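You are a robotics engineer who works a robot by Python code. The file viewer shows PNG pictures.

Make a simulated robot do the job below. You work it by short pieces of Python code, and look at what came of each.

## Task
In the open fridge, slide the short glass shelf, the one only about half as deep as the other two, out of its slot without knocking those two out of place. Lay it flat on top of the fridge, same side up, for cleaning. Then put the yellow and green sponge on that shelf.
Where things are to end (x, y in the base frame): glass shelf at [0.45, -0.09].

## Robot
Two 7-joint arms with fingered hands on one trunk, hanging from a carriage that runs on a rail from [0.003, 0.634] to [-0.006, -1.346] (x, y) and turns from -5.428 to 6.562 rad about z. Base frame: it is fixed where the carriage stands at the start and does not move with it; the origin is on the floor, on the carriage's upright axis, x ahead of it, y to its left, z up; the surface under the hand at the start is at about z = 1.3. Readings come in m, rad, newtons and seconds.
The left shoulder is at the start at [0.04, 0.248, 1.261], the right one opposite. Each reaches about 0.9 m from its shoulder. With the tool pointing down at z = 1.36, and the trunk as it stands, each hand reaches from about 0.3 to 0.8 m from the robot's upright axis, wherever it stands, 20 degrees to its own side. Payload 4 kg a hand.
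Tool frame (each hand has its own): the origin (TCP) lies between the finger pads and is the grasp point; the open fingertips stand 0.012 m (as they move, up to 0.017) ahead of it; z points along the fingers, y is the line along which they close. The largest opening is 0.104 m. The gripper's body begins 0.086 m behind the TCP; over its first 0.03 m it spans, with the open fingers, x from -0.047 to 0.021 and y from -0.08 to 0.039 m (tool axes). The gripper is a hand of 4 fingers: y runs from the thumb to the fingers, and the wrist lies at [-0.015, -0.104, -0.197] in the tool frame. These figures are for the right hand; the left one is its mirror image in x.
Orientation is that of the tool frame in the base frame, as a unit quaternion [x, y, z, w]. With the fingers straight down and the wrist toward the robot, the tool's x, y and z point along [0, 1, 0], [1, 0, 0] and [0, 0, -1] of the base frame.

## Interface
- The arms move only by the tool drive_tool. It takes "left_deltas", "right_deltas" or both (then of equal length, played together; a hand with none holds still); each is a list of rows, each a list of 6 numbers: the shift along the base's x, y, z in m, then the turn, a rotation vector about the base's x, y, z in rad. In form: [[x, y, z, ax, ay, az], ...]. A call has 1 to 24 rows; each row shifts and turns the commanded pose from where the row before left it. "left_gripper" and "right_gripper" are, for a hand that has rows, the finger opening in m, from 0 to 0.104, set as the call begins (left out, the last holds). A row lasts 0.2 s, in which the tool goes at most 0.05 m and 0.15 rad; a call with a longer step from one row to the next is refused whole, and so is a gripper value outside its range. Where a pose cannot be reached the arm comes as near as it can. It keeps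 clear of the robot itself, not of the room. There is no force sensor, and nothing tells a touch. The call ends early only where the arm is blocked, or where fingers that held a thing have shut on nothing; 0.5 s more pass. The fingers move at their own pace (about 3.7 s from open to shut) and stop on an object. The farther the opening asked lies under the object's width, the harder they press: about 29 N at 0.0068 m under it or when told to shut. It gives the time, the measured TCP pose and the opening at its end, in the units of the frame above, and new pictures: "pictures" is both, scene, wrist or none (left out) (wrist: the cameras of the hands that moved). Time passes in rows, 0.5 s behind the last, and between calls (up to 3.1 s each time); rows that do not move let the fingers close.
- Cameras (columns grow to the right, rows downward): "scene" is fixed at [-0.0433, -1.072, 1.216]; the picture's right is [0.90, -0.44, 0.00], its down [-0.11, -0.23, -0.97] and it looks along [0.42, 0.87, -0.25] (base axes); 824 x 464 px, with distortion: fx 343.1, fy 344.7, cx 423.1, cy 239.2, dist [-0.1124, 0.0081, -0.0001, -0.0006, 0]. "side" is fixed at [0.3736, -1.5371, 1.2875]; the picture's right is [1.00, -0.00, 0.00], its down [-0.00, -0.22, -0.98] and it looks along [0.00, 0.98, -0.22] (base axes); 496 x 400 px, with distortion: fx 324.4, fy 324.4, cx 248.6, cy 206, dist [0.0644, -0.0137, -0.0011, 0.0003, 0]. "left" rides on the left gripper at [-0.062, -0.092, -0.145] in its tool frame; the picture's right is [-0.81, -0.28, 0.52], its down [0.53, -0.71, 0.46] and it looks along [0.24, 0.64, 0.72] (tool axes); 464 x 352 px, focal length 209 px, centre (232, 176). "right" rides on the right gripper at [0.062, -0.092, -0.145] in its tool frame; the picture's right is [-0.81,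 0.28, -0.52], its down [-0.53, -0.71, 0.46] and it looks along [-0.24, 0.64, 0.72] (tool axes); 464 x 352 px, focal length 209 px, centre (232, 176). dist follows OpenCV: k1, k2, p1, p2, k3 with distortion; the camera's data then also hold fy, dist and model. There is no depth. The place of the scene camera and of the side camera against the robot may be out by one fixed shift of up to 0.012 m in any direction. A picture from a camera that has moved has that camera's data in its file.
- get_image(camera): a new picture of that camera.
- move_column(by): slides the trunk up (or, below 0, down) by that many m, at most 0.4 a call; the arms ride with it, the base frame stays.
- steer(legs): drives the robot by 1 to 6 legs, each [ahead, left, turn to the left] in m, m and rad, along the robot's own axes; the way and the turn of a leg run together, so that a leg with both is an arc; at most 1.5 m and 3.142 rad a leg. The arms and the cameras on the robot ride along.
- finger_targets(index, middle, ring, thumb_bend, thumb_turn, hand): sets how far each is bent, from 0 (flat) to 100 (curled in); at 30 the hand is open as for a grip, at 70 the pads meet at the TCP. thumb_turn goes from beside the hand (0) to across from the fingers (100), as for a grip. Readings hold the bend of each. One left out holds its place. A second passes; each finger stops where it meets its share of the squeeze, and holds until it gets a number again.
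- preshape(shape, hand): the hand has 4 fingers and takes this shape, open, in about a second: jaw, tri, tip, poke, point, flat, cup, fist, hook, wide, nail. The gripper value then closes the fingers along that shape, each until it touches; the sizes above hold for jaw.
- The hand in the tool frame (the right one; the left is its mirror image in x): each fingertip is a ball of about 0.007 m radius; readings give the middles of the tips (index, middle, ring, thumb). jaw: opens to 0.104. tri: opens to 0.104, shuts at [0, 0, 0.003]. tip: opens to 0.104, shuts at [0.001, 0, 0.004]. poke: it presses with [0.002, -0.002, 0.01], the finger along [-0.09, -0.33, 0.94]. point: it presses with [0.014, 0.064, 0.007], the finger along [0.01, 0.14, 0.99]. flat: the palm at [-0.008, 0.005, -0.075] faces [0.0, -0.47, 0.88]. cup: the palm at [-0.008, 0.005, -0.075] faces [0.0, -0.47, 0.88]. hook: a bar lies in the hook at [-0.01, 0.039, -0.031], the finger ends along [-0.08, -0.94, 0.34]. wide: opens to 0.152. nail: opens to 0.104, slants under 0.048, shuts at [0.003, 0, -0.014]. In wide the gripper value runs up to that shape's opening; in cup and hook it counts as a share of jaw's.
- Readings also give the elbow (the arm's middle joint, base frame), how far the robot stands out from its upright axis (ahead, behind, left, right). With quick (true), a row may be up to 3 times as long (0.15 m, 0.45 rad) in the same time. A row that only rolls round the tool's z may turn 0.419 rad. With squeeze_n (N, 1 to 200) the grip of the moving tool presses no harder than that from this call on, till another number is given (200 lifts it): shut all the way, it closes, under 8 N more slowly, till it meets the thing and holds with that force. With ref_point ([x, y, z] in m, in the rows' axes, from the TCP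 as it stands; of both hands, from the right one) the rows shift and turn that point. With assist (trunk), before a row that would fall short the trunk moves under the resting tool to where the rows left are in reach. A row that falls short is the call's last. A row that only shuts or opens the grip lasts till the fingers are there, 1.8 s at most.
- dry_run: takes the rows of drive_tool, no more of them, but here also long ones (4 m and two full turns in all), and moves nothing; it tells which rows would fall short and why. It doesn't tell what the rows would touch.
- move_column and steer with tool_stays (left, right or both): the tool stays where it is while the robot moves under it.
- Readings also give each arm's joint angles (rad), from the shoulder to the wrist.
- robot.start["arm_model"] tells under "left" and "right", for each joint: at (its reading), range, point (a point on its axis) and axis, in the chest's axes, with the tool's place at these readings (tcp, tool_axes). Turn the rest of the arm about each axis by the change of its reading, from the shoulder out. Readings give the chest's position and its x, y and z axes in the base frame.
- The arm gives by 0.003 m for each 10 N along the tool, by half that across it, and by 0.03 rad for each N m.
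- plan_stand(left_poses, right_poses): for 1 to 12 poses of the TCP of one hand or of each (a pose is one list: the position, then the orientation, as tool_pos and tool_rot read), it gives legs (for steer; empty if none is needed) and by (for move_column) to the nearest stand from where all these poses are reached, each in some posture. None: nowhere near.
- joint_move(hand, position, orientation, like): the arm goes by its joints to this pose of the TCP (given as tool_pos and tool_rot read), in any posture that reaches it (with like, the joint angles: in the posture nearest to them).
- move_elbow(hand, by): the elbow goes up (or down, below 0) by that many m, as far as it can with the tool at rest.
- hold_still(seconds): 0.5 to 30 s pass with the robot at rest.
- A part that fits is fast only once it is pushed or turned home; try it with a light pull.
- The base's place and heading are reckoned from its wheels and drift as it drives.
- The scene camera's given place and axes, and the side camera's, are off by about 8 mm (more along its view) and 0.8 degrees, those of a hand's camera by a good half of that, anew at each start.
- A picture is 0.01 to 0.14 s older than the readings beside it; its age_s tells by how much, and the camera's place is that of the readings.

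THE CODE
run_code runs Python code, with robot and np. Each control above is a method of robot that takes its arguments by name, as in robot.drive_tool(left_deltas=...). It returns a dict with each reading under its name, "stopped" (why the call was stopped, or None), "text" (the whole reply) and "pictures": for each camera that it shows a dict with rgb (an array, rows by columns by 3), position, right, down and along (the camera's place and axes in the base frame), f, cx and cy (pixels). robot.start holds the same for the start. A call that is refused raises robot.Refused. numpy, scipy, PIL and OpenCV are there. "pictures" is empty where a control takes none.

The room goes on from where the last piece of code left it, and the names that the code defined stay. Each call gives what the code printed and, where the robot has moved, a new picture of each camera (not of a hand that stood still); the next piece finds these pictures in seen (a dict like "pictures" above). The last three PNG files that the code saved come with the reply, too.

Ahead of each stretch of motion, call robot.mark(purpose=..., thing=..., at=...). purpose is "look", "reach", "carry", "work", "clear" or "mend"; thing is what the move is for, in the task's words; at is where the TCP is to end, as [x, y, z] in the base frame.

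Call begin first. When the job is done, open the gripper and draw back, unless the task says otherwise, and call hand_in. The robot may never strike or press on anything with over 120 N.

Request:
begin()

```text
The code runs in /workdir/runs/start0.
time: 0.0
left_tool_pos: [0.6051, 0.1351, 1.5445]
left_tool_rot: [0.707, 0.707, 0.0, -0.001]
left_gripper_width: 0.1035
left_shape: jaw
left_bend: [30.0, 30.0, 30.0, 30.0, 97.0]
left_fingertips: [[-0.0053, 0.058, 0.0029], [0.0111, 0.059, 0.0041], [0.028, 0.0601, 0.0002], [0.0003, -0.0589, 0.0019]]
left_joint angles: [2.178, -0.007, -0.616, 0.468, 0.658, -1.913, 0.288]
left_elbow: [0.2937, 0.2272, 1.4678]
right_tool_pos: [0.571, -0.2797, 1.5722]
right_tool_rot: [0.707, 0.707, 0.0, 0.001]
right_gripper_width: 0.1037
right_shape: jaw
right_bend: [30.0, 30.0, 30.0, 30.0, 97.0]
right_fingertips: [[0.0064, 0.0576, 0.0024], [-0.0102, 0.0595, 0.0042], [-0.0281, 0.059, 0.0], [-0.0003, -0.0589, 0.0022]]
right_joint angles: [2.227, 0.295, -0.796, 0.593, 0.89, -1.983, 0.154]
right_elbow: [0.2763, -0.3224, 1.4711]
trunk travel left (down, up): [-0.383, 0.38]
robot x, y, heading: [-0.0004, 0.0032, 0.001]
stands out: [0.68, 0.094, 0.315, 0.395]
chest position: [-0.0007, -0.0016, 1.2614]
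chest axes: [[1.0, 0.0, 0.0], [0.0, 1.0, 0.0], [0.0, 0.0, 1.0]]
at 0 s; pictures: scene, right, left, side
```

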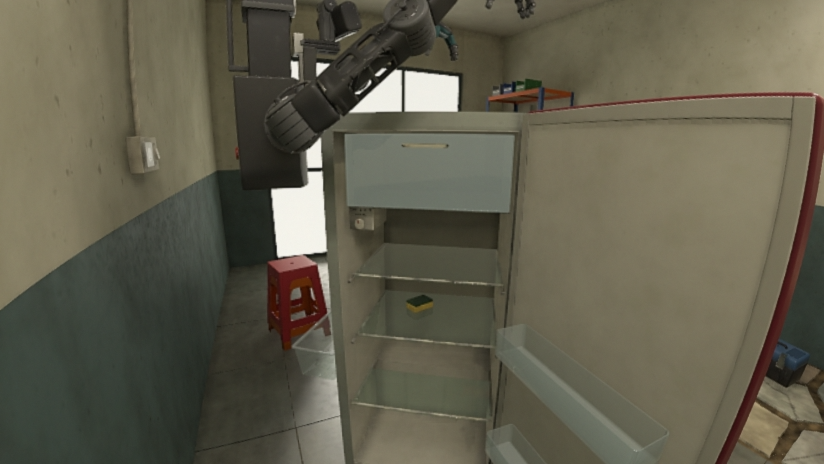

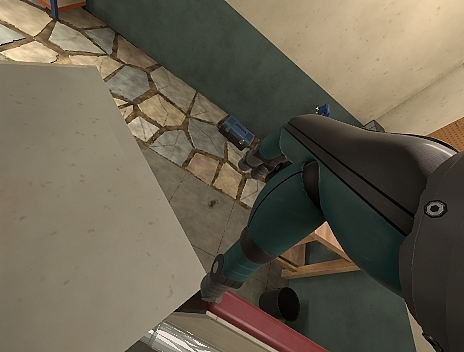

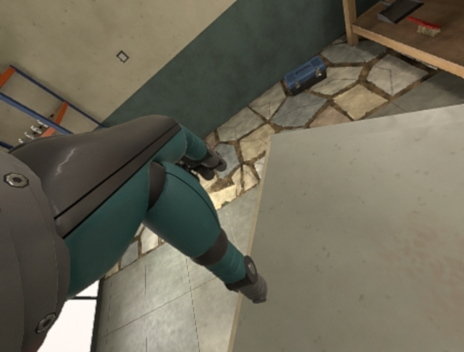

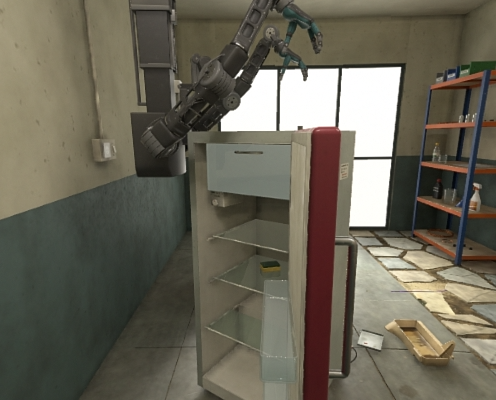

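```python
from PIL import Image
import cv2, json
S=robot.start
print(S.keys())
for k,v in S['pictures'].items():
    print(k,{a:(b if a!='rgb' else b.shape) for a,b in v.items()})
print(json.dumps(S['arm_model'],default=lambda o:np.array(o).tolist()))
def up(img,box,s,name):
    im=Image.fromarray(img).crop(box); im=im.resize((im.width*s,im.height*s),Image.BICUBIC); im.save(name)
up(S['pictures']['scene']['rgb'],(280,180,560,464),4,'a.png')
up(S['pictures']['side']['rgb'],(170,110,380,400),4,'b.png')
```

```text
dict_keys(['stopped', 'text', 'time', 'left_tool_pos', 'left_tool_rot', 'left_gripper_width', 'left_shape', 'left_bend', 'left_fingertips', 'left_joint angles', 'left_elbow', 'right_tool_pos', 'right_tool_rot', 'right_gripper_width', 'right_shape', 'right_bend', 'right_fingertips', 'right_joint angles', 'right_elbow', 'trunk travel left (down, up)', 'robot x, y, heading', 'stands out', 'chest position', 'chest axes', 'pictures', 'arm_model'])
scene {'position': array([-0.0433, -1.072 ,  1.216 ]), 'right': array([ 0.9004, -0.4351,  0.    ]), 'down': array([-0.1102, -0.228 , -0.9674]), 'along': array([ 0.4209,  0.871 , -0.2533]), 'f': 343.1, 'cx': 423.1, 'cy': 239.2, 'fy': 344.7, 'dist': array([-1.124e-01,  8.100e-03, -1.000e-04, -6.000e-04,  0.000e+00]), 'model': 'radial', 'age_s': 0.12, 'rgb': (464, 824, 3)}
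right {'position': array([ 0.4806, -0.2176,  1.7148]), 'right': array([ 0.2752, -0.811 ,  0.5163]), 'down': array([-0.7138, -0.5322, -0.4553]), 'along': array([ 0.644 , -0.2432, -0.7254]), 'f': 208.7, 'cx': 232.0, 'cy': 176.0, 'age_s': 0.137, 'rgb': (352, 464, 3)}
left {'position': array([0.5127, 0.0712, 1.6903]), 'right': array([-0.2754, -0.8098, -0.5181]), 'down': array([-0.7141,  0.5332, -0.4537]), 'along': array([ 0.6436,  0.2451, -0.725 ]), 'f': 208.7, 'cx': 232.0, 'cy': 176.0, 'age_s': 0.128, 'rgb': (352, 464, 3)}
side {'position': array([ 0.3736, -1.5371,  1.2875]), 'right': array([ 1.e+00, -6.e-04,  0.e+00]), 'down': array([-1.000e-04, -2.154e-01, -9.765e-01]), 'along': array([ 6.000e-04,  9.765e-01, -2.154e-01]), 'f': 324.4, 'cx': 248.6, 'cy': 206.0, 'fy': 324.4, 'dist': array([ 0.0644, -0.0137, -0.0011,  0.0003,  0.    ]), 'model': 'radial', 'age_s': 0.125, 'rgb': (400, 496, 3)}
{"left": {"at": [2.17835, -0.00768, -0.61593, 0.46862, 0.65886, -1.91218, 0.28798], "range": [[-1.15192, 2.96706], [-0.40143, 2.56563], [-2.56563, 2.56563], [0.03491, 2.51327], [-2.86234, 2.86234], [-2.00713, 2.00713], [-3.00197, 3.00197]], "point": [[0.04, 0.1765, 0.0], [0.04, 0.2483, 0.0], [0.1199, 0.2475, 0.0556], [0.292, 0.228, 0.2058], [0.3748, 0.2137, 0.2866], [0.4992, 0.1497, 0.4804], [0.5323, 0.1497, 0.4365]], "axis": [[0.0, -1.0, 0.0], [-0.5709, 0.0, 0.821], [-0.821, 0.0076, -0.5709], [0.3247, -0.8162, -0.4779], [-0.5205, 0.2677, -0.8108], [-0.2268, -0.9588, -0.171], [-0.6015, -0.0002, 0.7989]], "slides": [false, false, false, false, false, false, false], "tcp": [0.6036, 0.1347, 0.2831], "tool_axes": [[-0.0002, 1.0, 0.0001], [1.0, 0.0002, -0.0004], [-0.0004, 0.0001, -1.0]]}, "right": {"at": [2.22634, 0.29514, -0.79552, 0.59289, 0.88994, -1.98269, 0.15429], "range": [[-1.15192,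 2.96706], [-0.40143, 2.56563], [-2.56563, 2.56563], [0.03491, 2.51327], [-2.86234, 2.86234], [-2.00713, 2.00713], [-3.00197, 3.00197]], "point": [[0.04, -0.1765, 0.0], [0.04, -0.2483, 0.0], [0.1138, -0.2766, 0.0568], [0.278, -0.3216, 0.2102], [0.352, -0.3282, 0.3001], [0.4674, -0.2946, 0.5068], [0.5005, -0.2946, 0.4628]], "axis": [[0.0, -1.0, 0.0], [0.6096, 0.0, -0.7927], [0.7584, -0.2908, 0.5833], [-0.5967, -0.6697, 0.4421], [0.4826, 0.1406, 0.8645], [0.1226, -0.9882, 0.0923], [0.6015, 0.0, -0.7989]], "slides": [false, false, false, false, false, false, false], "tcp": [0.5717, -0.2796, 0.3095], "tool_axes": [[0.0001, 1.0, 0.0001], [1.0, -0.0001, -0.0004], [-0.0004, 0.0001, -1.0]]}}
at 0 s; pictures: a.png, b.png
```

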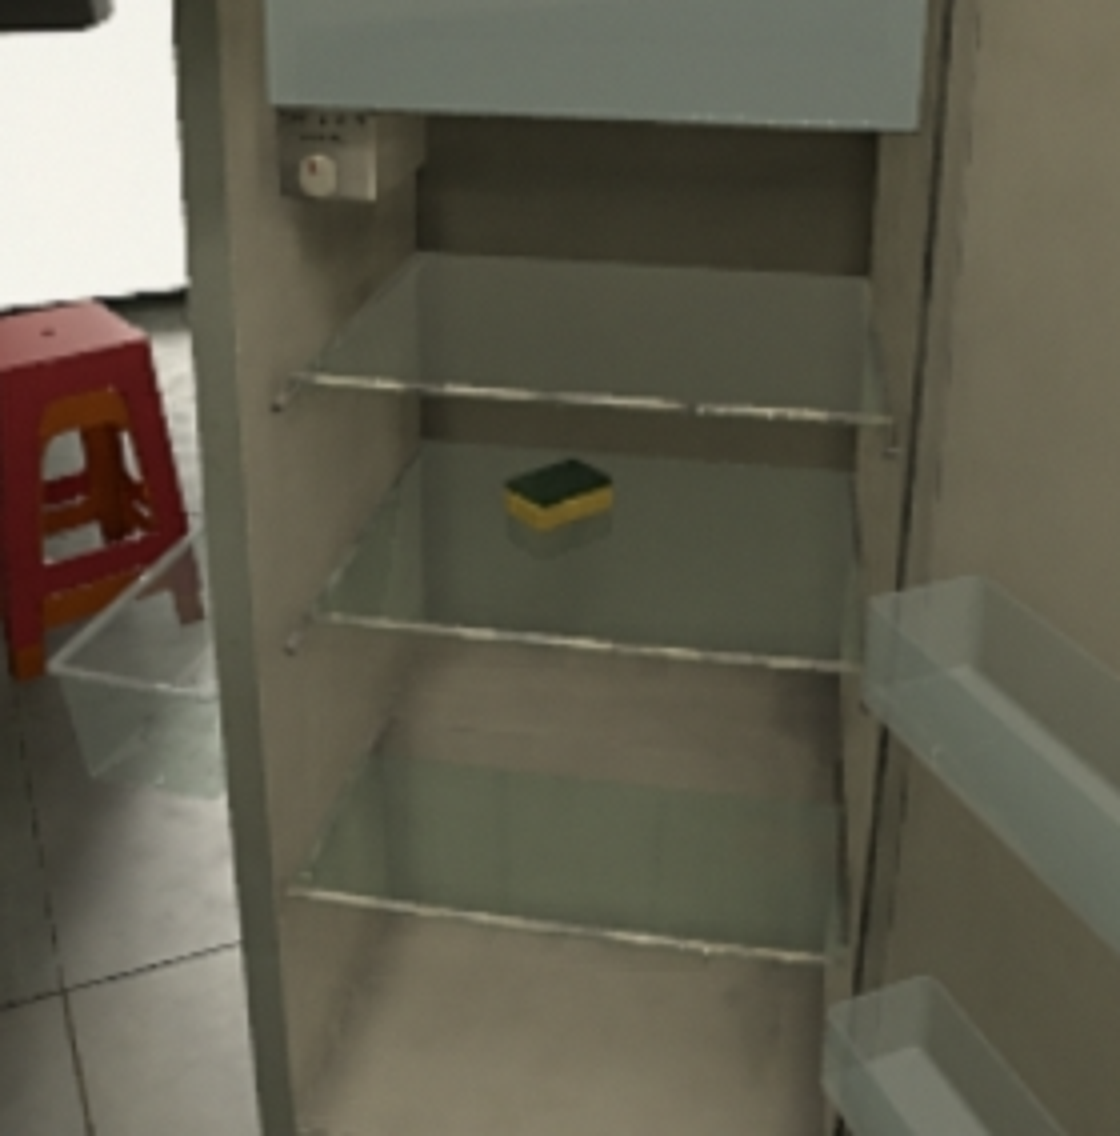

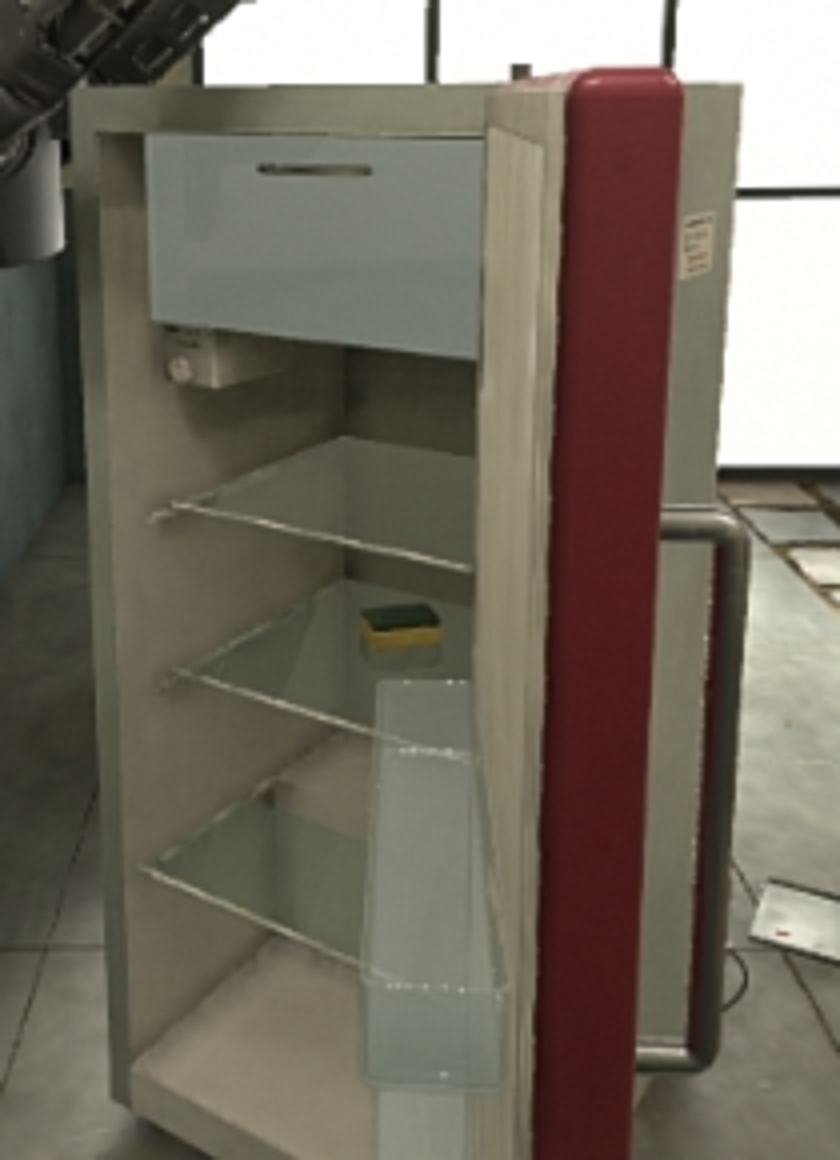

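```python
from scipy.spatial.transform import Rotation as Rot
from scipy.optimize import least_squares
from PIL import ImageDraw
def camR(c): return np.array([c['right'],c['down'],c['along']])
def K(c): return np.array([[c['f'],0,c['cx']],[0,c.get('fy',c['f']),c['cy']],[0,0,1.]])
def D(c): return np.array(c.get('dist',np.zeros(5)),float)
def ray(c,uv):
    p=cv2.undistortPointsIter(np.array([[uv]],float),K(c),D(c),None,None,(3,100,1e-9))[0,0]
    d=camR(c).T@np.array([p[0],p[1],1]); return np.array(c['position'],float),d/np.linalg.norm(d)
def proj(c,P):
    P=np.atleast_2d(P).astype(float); X=(P-c['position'])@camR(c).T
    return cv2.projectPoints(X,np.zeros(3),np.zeros(3),K(c),D(c))[0][:,0]
def tri(*obs):
    A=np.zeros((3,3));b=np.zeros(3);rs=[ray(c,uv) for c,uv in obs]
    for o,d in rs:
        M=np.eye(3)-np.outer(d,d);A+=M;b+=M@o
    p=np.linalg.solve(A,b)
    return p.round(4),[round(float(np.linalg.norm(np.cross(p-o,d))),4) for o,d in rs]
def onz(c,uv,z):
    o,d=ray(c,uv); return (o+d*(z-o[2])/d[2]).round(4)
def zoom(c,box,s,name,gain=1,pts=None,lines=None,grid=10):
    img=c['rgb'] if isinstance(c,dict) else c
    im=Image.fromarray(np.clip(img.astype(float)*gain,0,255).astype(np.uint8)).crop(box); im=im.resize((im.width*s,im.height*s),Image.BICUBIC)
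    d=ImageDraw.Draw(im)
    f=lambda u,v:((u-box[0]+.5)*s,(v-box[1]+.5)*s)
    for u in range((box[0]//grid+1)*grid,box[2],grid):
        x=f(u,0)[0]; d.line([x,0,x,8],fill='yellow'); d.text((x-8,10),str(u),fill='yellow')
    for v in range((box[1]//grid+1)*grid,box[3],grid):
        y=f(0,v)[1]; d.line([0,y,8,y],fill='yellow'); d.text((10,y-5),str(v),fill='yellow')
    if pts is not None:
        for u,v in proj(c,pts):
            x,y=f(u,v); d.ellipse([x-3,y-3,x+3,y+3],outline='red')
    if lines is not None:
        for a,b in lines:
            P=np.linspace(a,b,20); ok=((P-c['position'])@c['along'])>0.02
            if ok.sum()>1: d.line([f(*q) for q in proj(c,P[ok])],fill='red')
    im.save(name)
sc=S['pictures']['scene']; sd=S['pictures']['side']; cl=S['pictures']['left']; cr=S['pictures']['right']
zoom(sc,(335,320,425,420),10,'a.png',1.6)
zoom(sc,(440,340,530,440),10,'b.png',1.6)
zoom(sd,(190,270,290,370),10,'c.png',1.6)
```

```text
at 0 s; pictures: a.png, b.png, c.png
```

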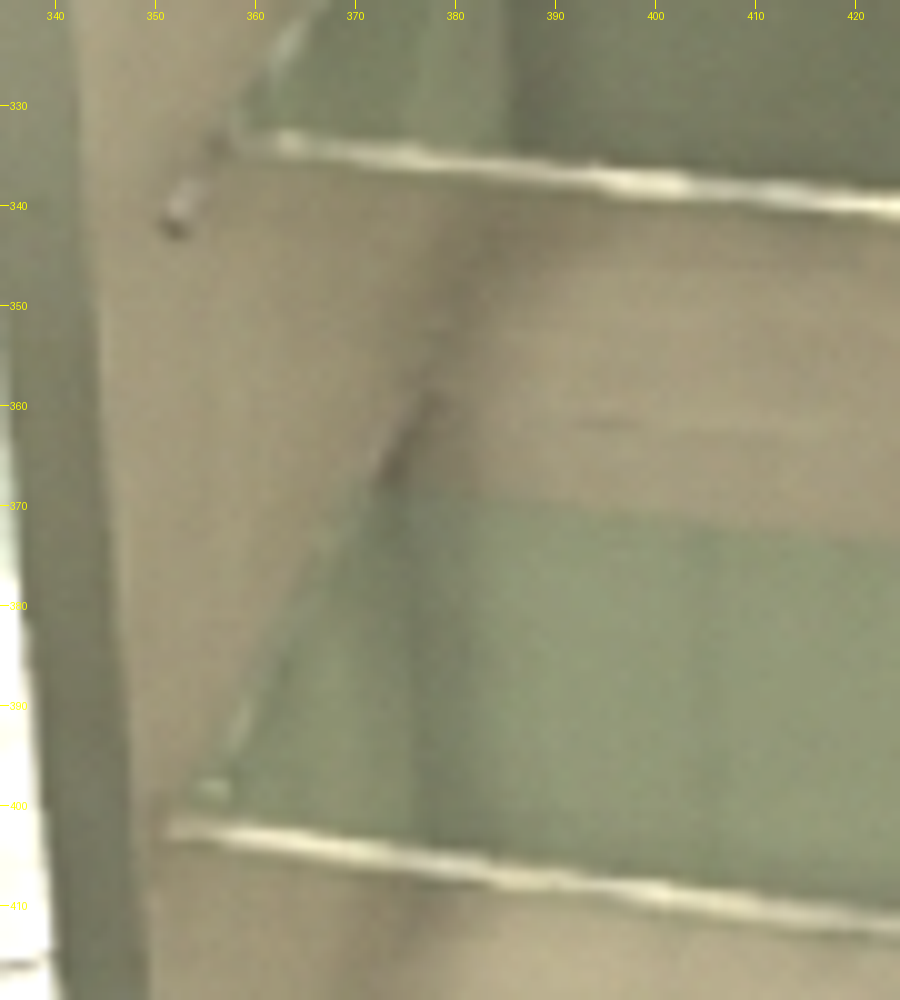

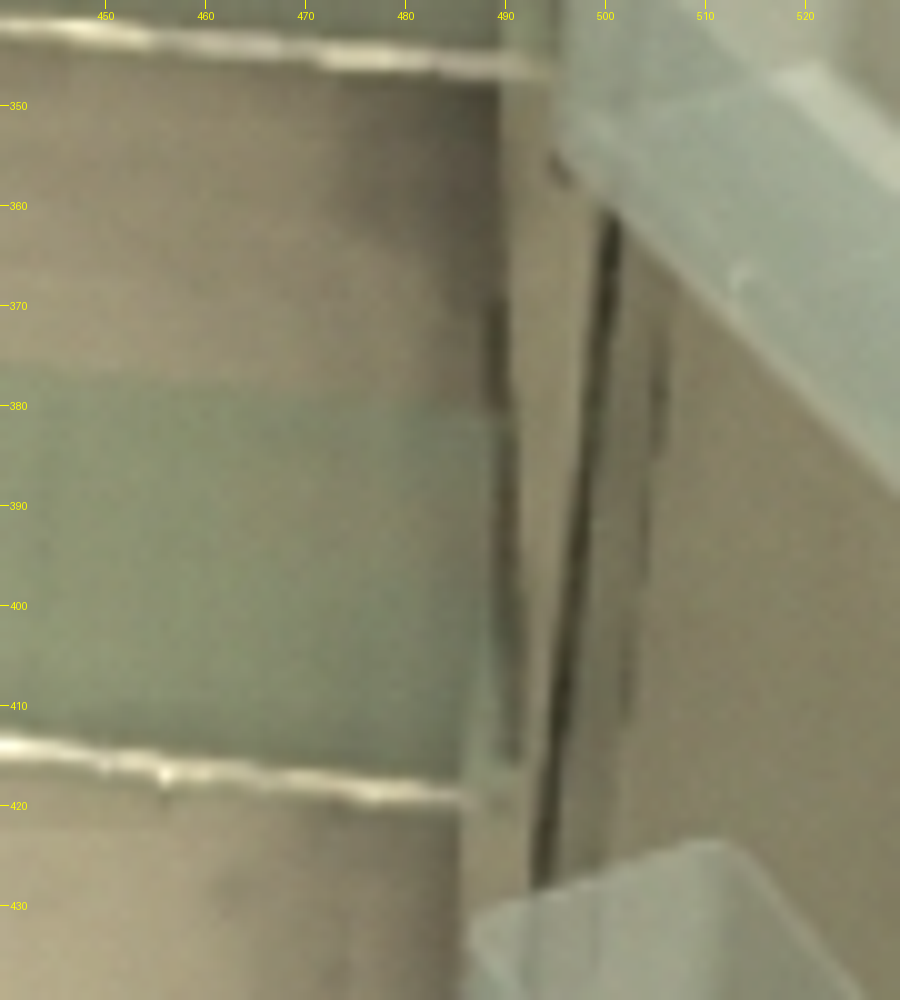

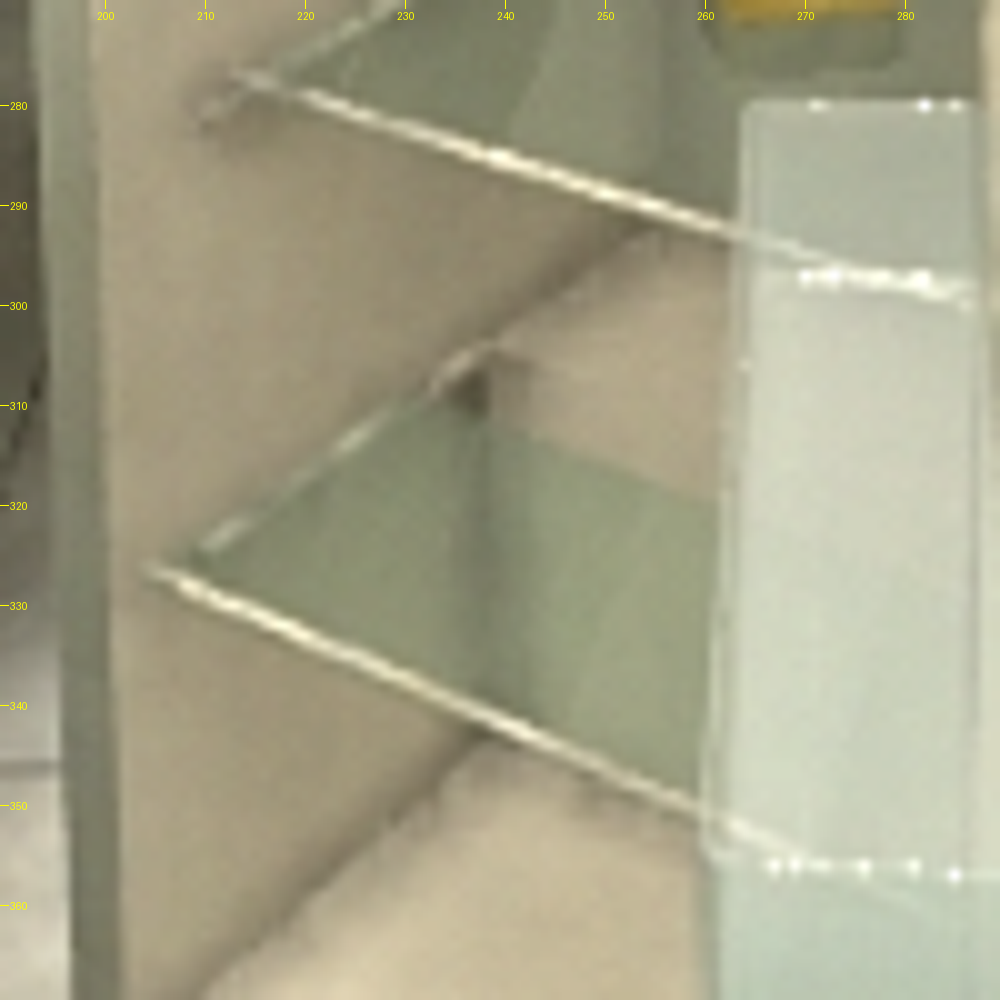

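```python
def avg(cam,n=8):
    L=[]
    for i in range(n):
        r=robot.get_image(camera=cam); c=r['pictures'][cam]; L.append(c['rgb'].astype(float))
    c=dict(c); c['rgb']=np.mean(L,0); return c
sc=avg('scene'); sd=avg('side')
zoom(sc,(335,230,445,350),9,'a.png',1.6)
zoom(sd,(195,205,295,295),10,'b.png',1.6)
zoom(sc,(440,230,540,360),8,'c.png',1.6)
print(r['text'] if 'r' in globals() else '')
```

```text
at 0 s; pictures: a.png, b.png, c.png
```

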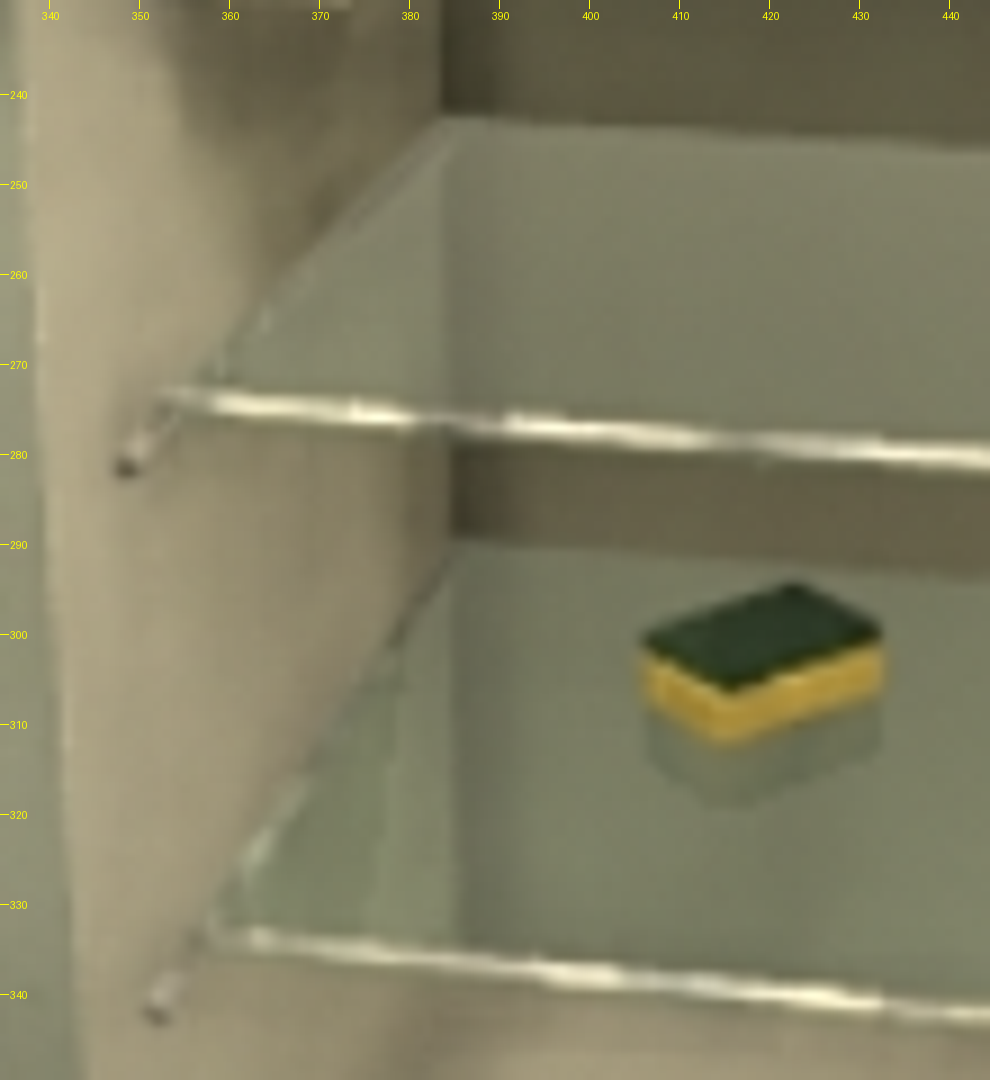

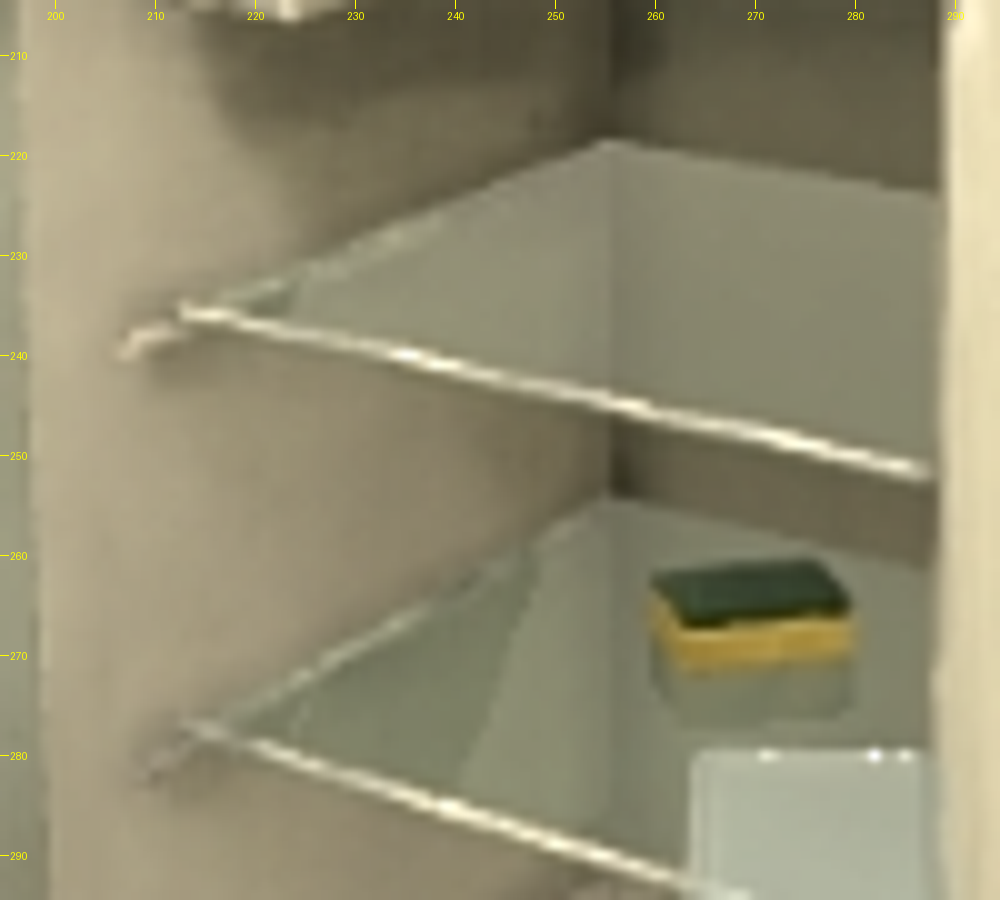

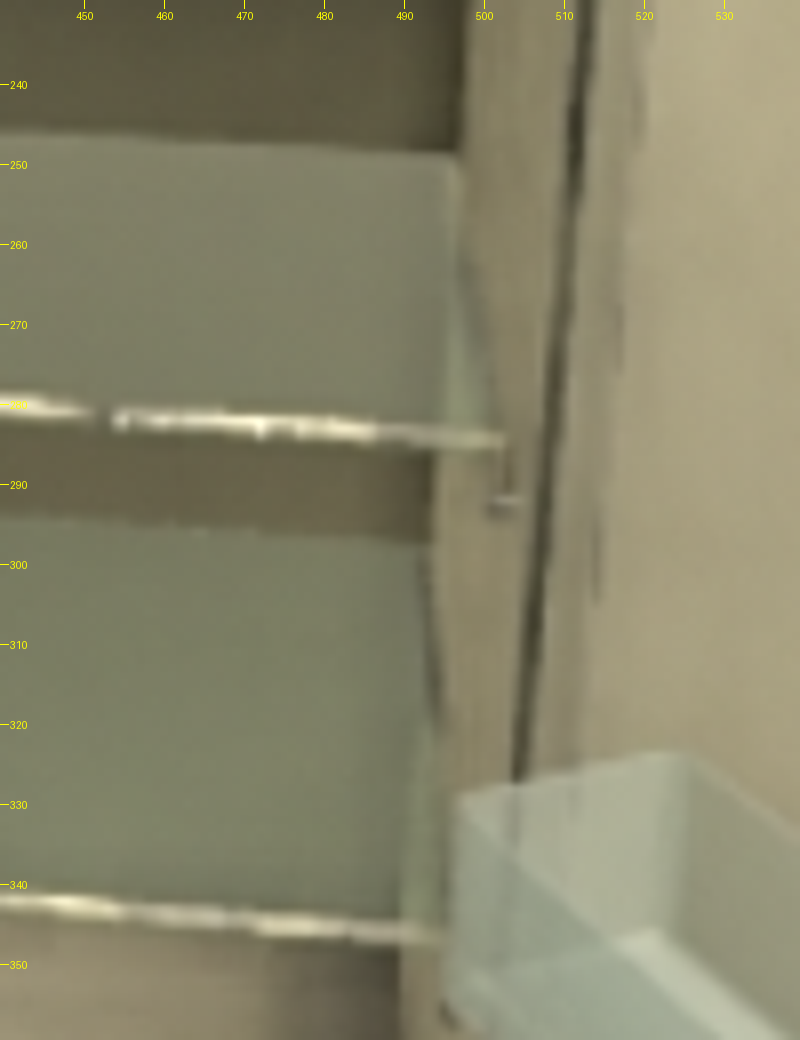

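```python
pairs={'s1FL':((352.5,273.3),(212.5,235.3)),'s1BL':((383.5,242.3),(255.3,218.5)),'s2FL':((357,333.2),(213,277)),'s2BL':((385,289.3),(255.3,254)),
'rib1':((348.5,281.3),(207,239.7)),'rib2':((352,342.3),(209.5,282)),'s3FL':((351,402),(204,326.3)),'s3BL':((371.5,367.5),(231,309)),
'spA':((405.5,300.3),(259.5,262)),'spB':((415,305),(263.5,266)),'spC':((432.7,299.3),(279.7,264.5)),'spD':((422.7,294.2),(275.3,260.3)),'spBb':((415,312.3),(263.5,272))}
for k,(a,b) in pairs.items(): print(k,*tri((sc,a),(sd,b)))
zoom(sc,(315,100,545,240),5,'a.png',1.4)
zoom(sd,(175,115,370,215),6,'b.png',1.3)
zoom(sc,(480,70,824,464),3,'c.png',1.3,grid=20)
```

```text
s1FL [ 0.2022 -0.0392  0.8218] [0.009, 0.009]
s1BL [0.4136 0.2573 0.8278] [0.009, 0.009]
s2FL [ 0.2019 -0.0465  0.6091] [0.0083, 0.0083]
s2BL [0.4157 0.2657 0.6107] [0.0093, 0.0093]
rib1 [ 0.1798 -0.0728  0.8104] [0.0086, 0.0086]
rib2 [ 0.1833 -0.0439  0.5793] [0.0063, 0.0063]
s3FL [ 0.1558 -0.071   0.3572] [0.0078, 0.0078]
s3BL [0.282  0.083  0.3636] [0.0094, 0.0094]
spA [0.4336 0.0748 0.6363] [0.0069, 0.0069]
spB [0.4524 0.0259 0.6339] [0.0064, 0.0064]
spC [0.5365 0.0405 0.6356] [0.0058, 0.0058]
spD [0.5183 0.0943 0.6383] [0.0071, 0.0071]
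spBb [0.453  0.0281 0.601 ] [0.0072, 0.0072]
at 0 s; pictures: a.png, b.png, c.png
```

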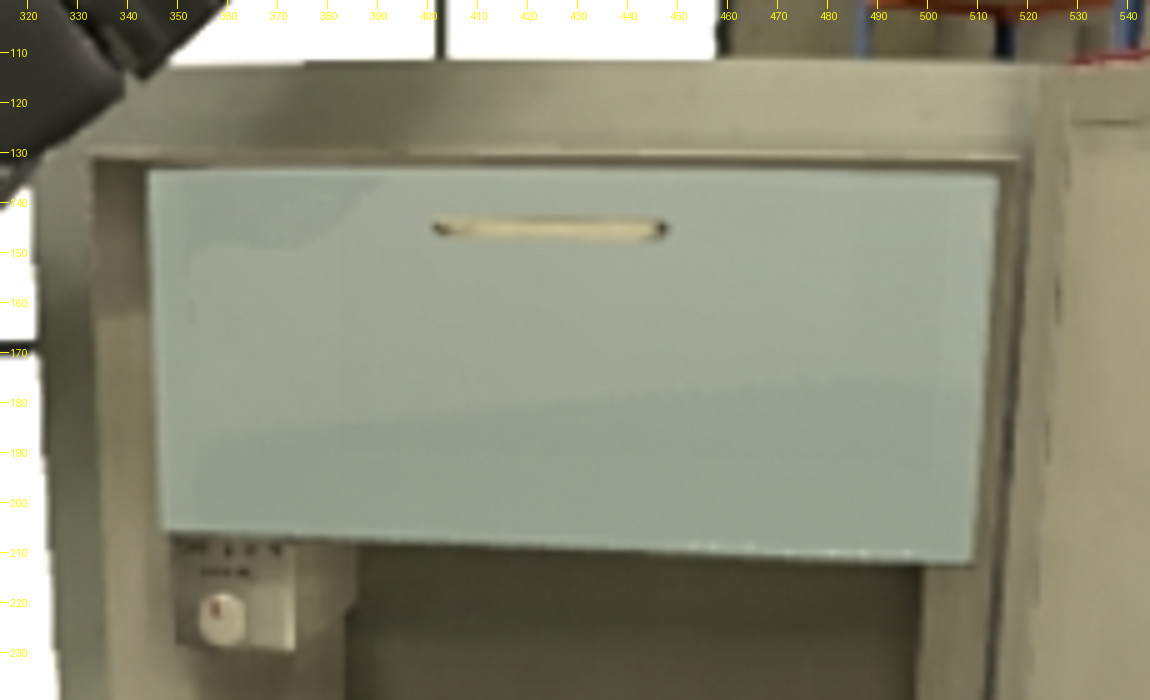

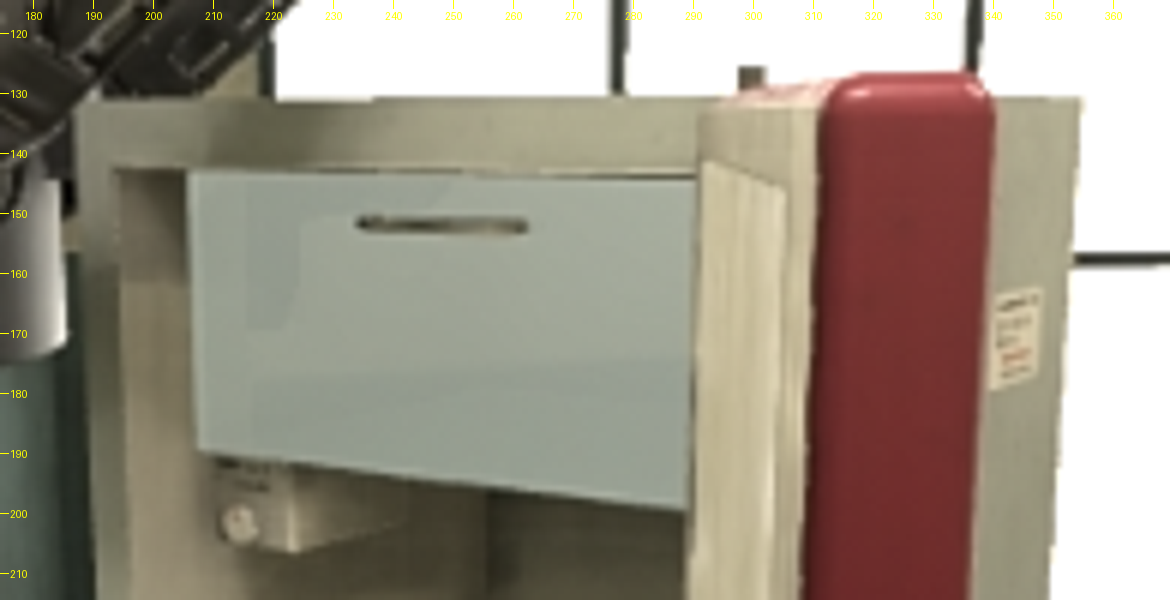

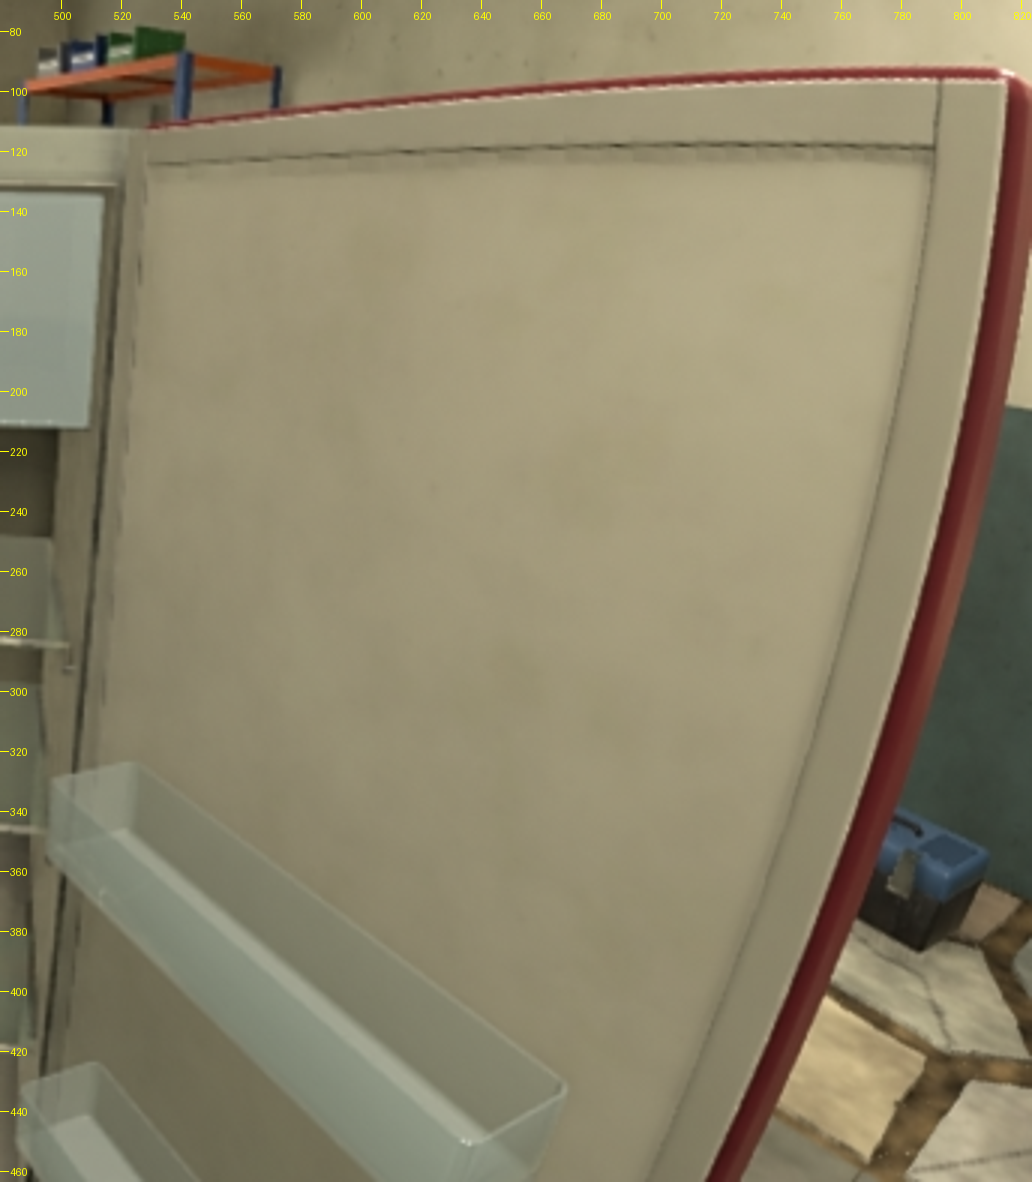

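```python
cl=avg('left'); cr=avg('right')
zoom(cr,(0,30,300,352),4,'a.png',1.3,grid=20)
zoom(cl,(200,80,464,352),4,'b.png',1.3,grid=20)
def tips(r,h):
    return np.array(r[h+'_tool_pos'])+Rot.from_quat(r[h+'_tool_rot']).apply(np.array(r[h+'_fingertips']))
T=np.vstack([tips(S,'left'),tips(S,'right')])
print(T,proj(sd,T),proj(sc,T))
zoom(sd,(255,0,345,95),7,'c1.png',1.3,pts=T)
zoom(sc,(425,0,545,70),7,'c2.png',1.6,pts=T)
def cat(names,out):
    ims=[Image.open(n) for n in names]; im=Image.new('RGB',(sum(i.width for i in ims),max(i.height for i in ims))); x=0
    for i in ims: im.paste(i,(x,0)); x+=i.width
    im.save(out)
cat(['c1.png','c2.png'],'c.png')
import os; os.remove('c1.png'); os.remove('c2.png')
```

```text
[[ 0.66309583  0.12980417  1.54151047]
 [ 0.66409415  0.14620585  1.54033226]
 [ 0.66519969  0.16310031  1.5442546 ]
 [ 0.54619737  0.13540263  1.54268374]
 [ 0.62860334 -0.27330334  1.56987242]
 [ 0.63050587 -0.28990587  1.56809859]
 [ 0.62999991 -0.30779991  1.5723232 ]
 [ 0.51210317 -0.28000317  1.56991712]] [[308.83632082  79.20863421]
 [308.41528035  80.03259809]
 [308.05736505  79.73001178]
 [284.26910734  79.3098837 ]
 [320.1265071   51.79724237]
 [321.66544583  51.1686372 ]
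 [322.73921677  48.50984989]
 [287.50940057  51.61853718]] [[452.83415398  62.78420488]
 [450.8784815   64.04410078]
 [448.93803414  63.94457826]
 [424.52554189  59.2381285 ]
 [516.58457577  20.60621722]
 [521.13600925  19.61756282]
 [525.50361558  15.99344938]
 [483.3213823   11.46884515]]
at 0 s; pictures: a.png, b.png, c.png
```

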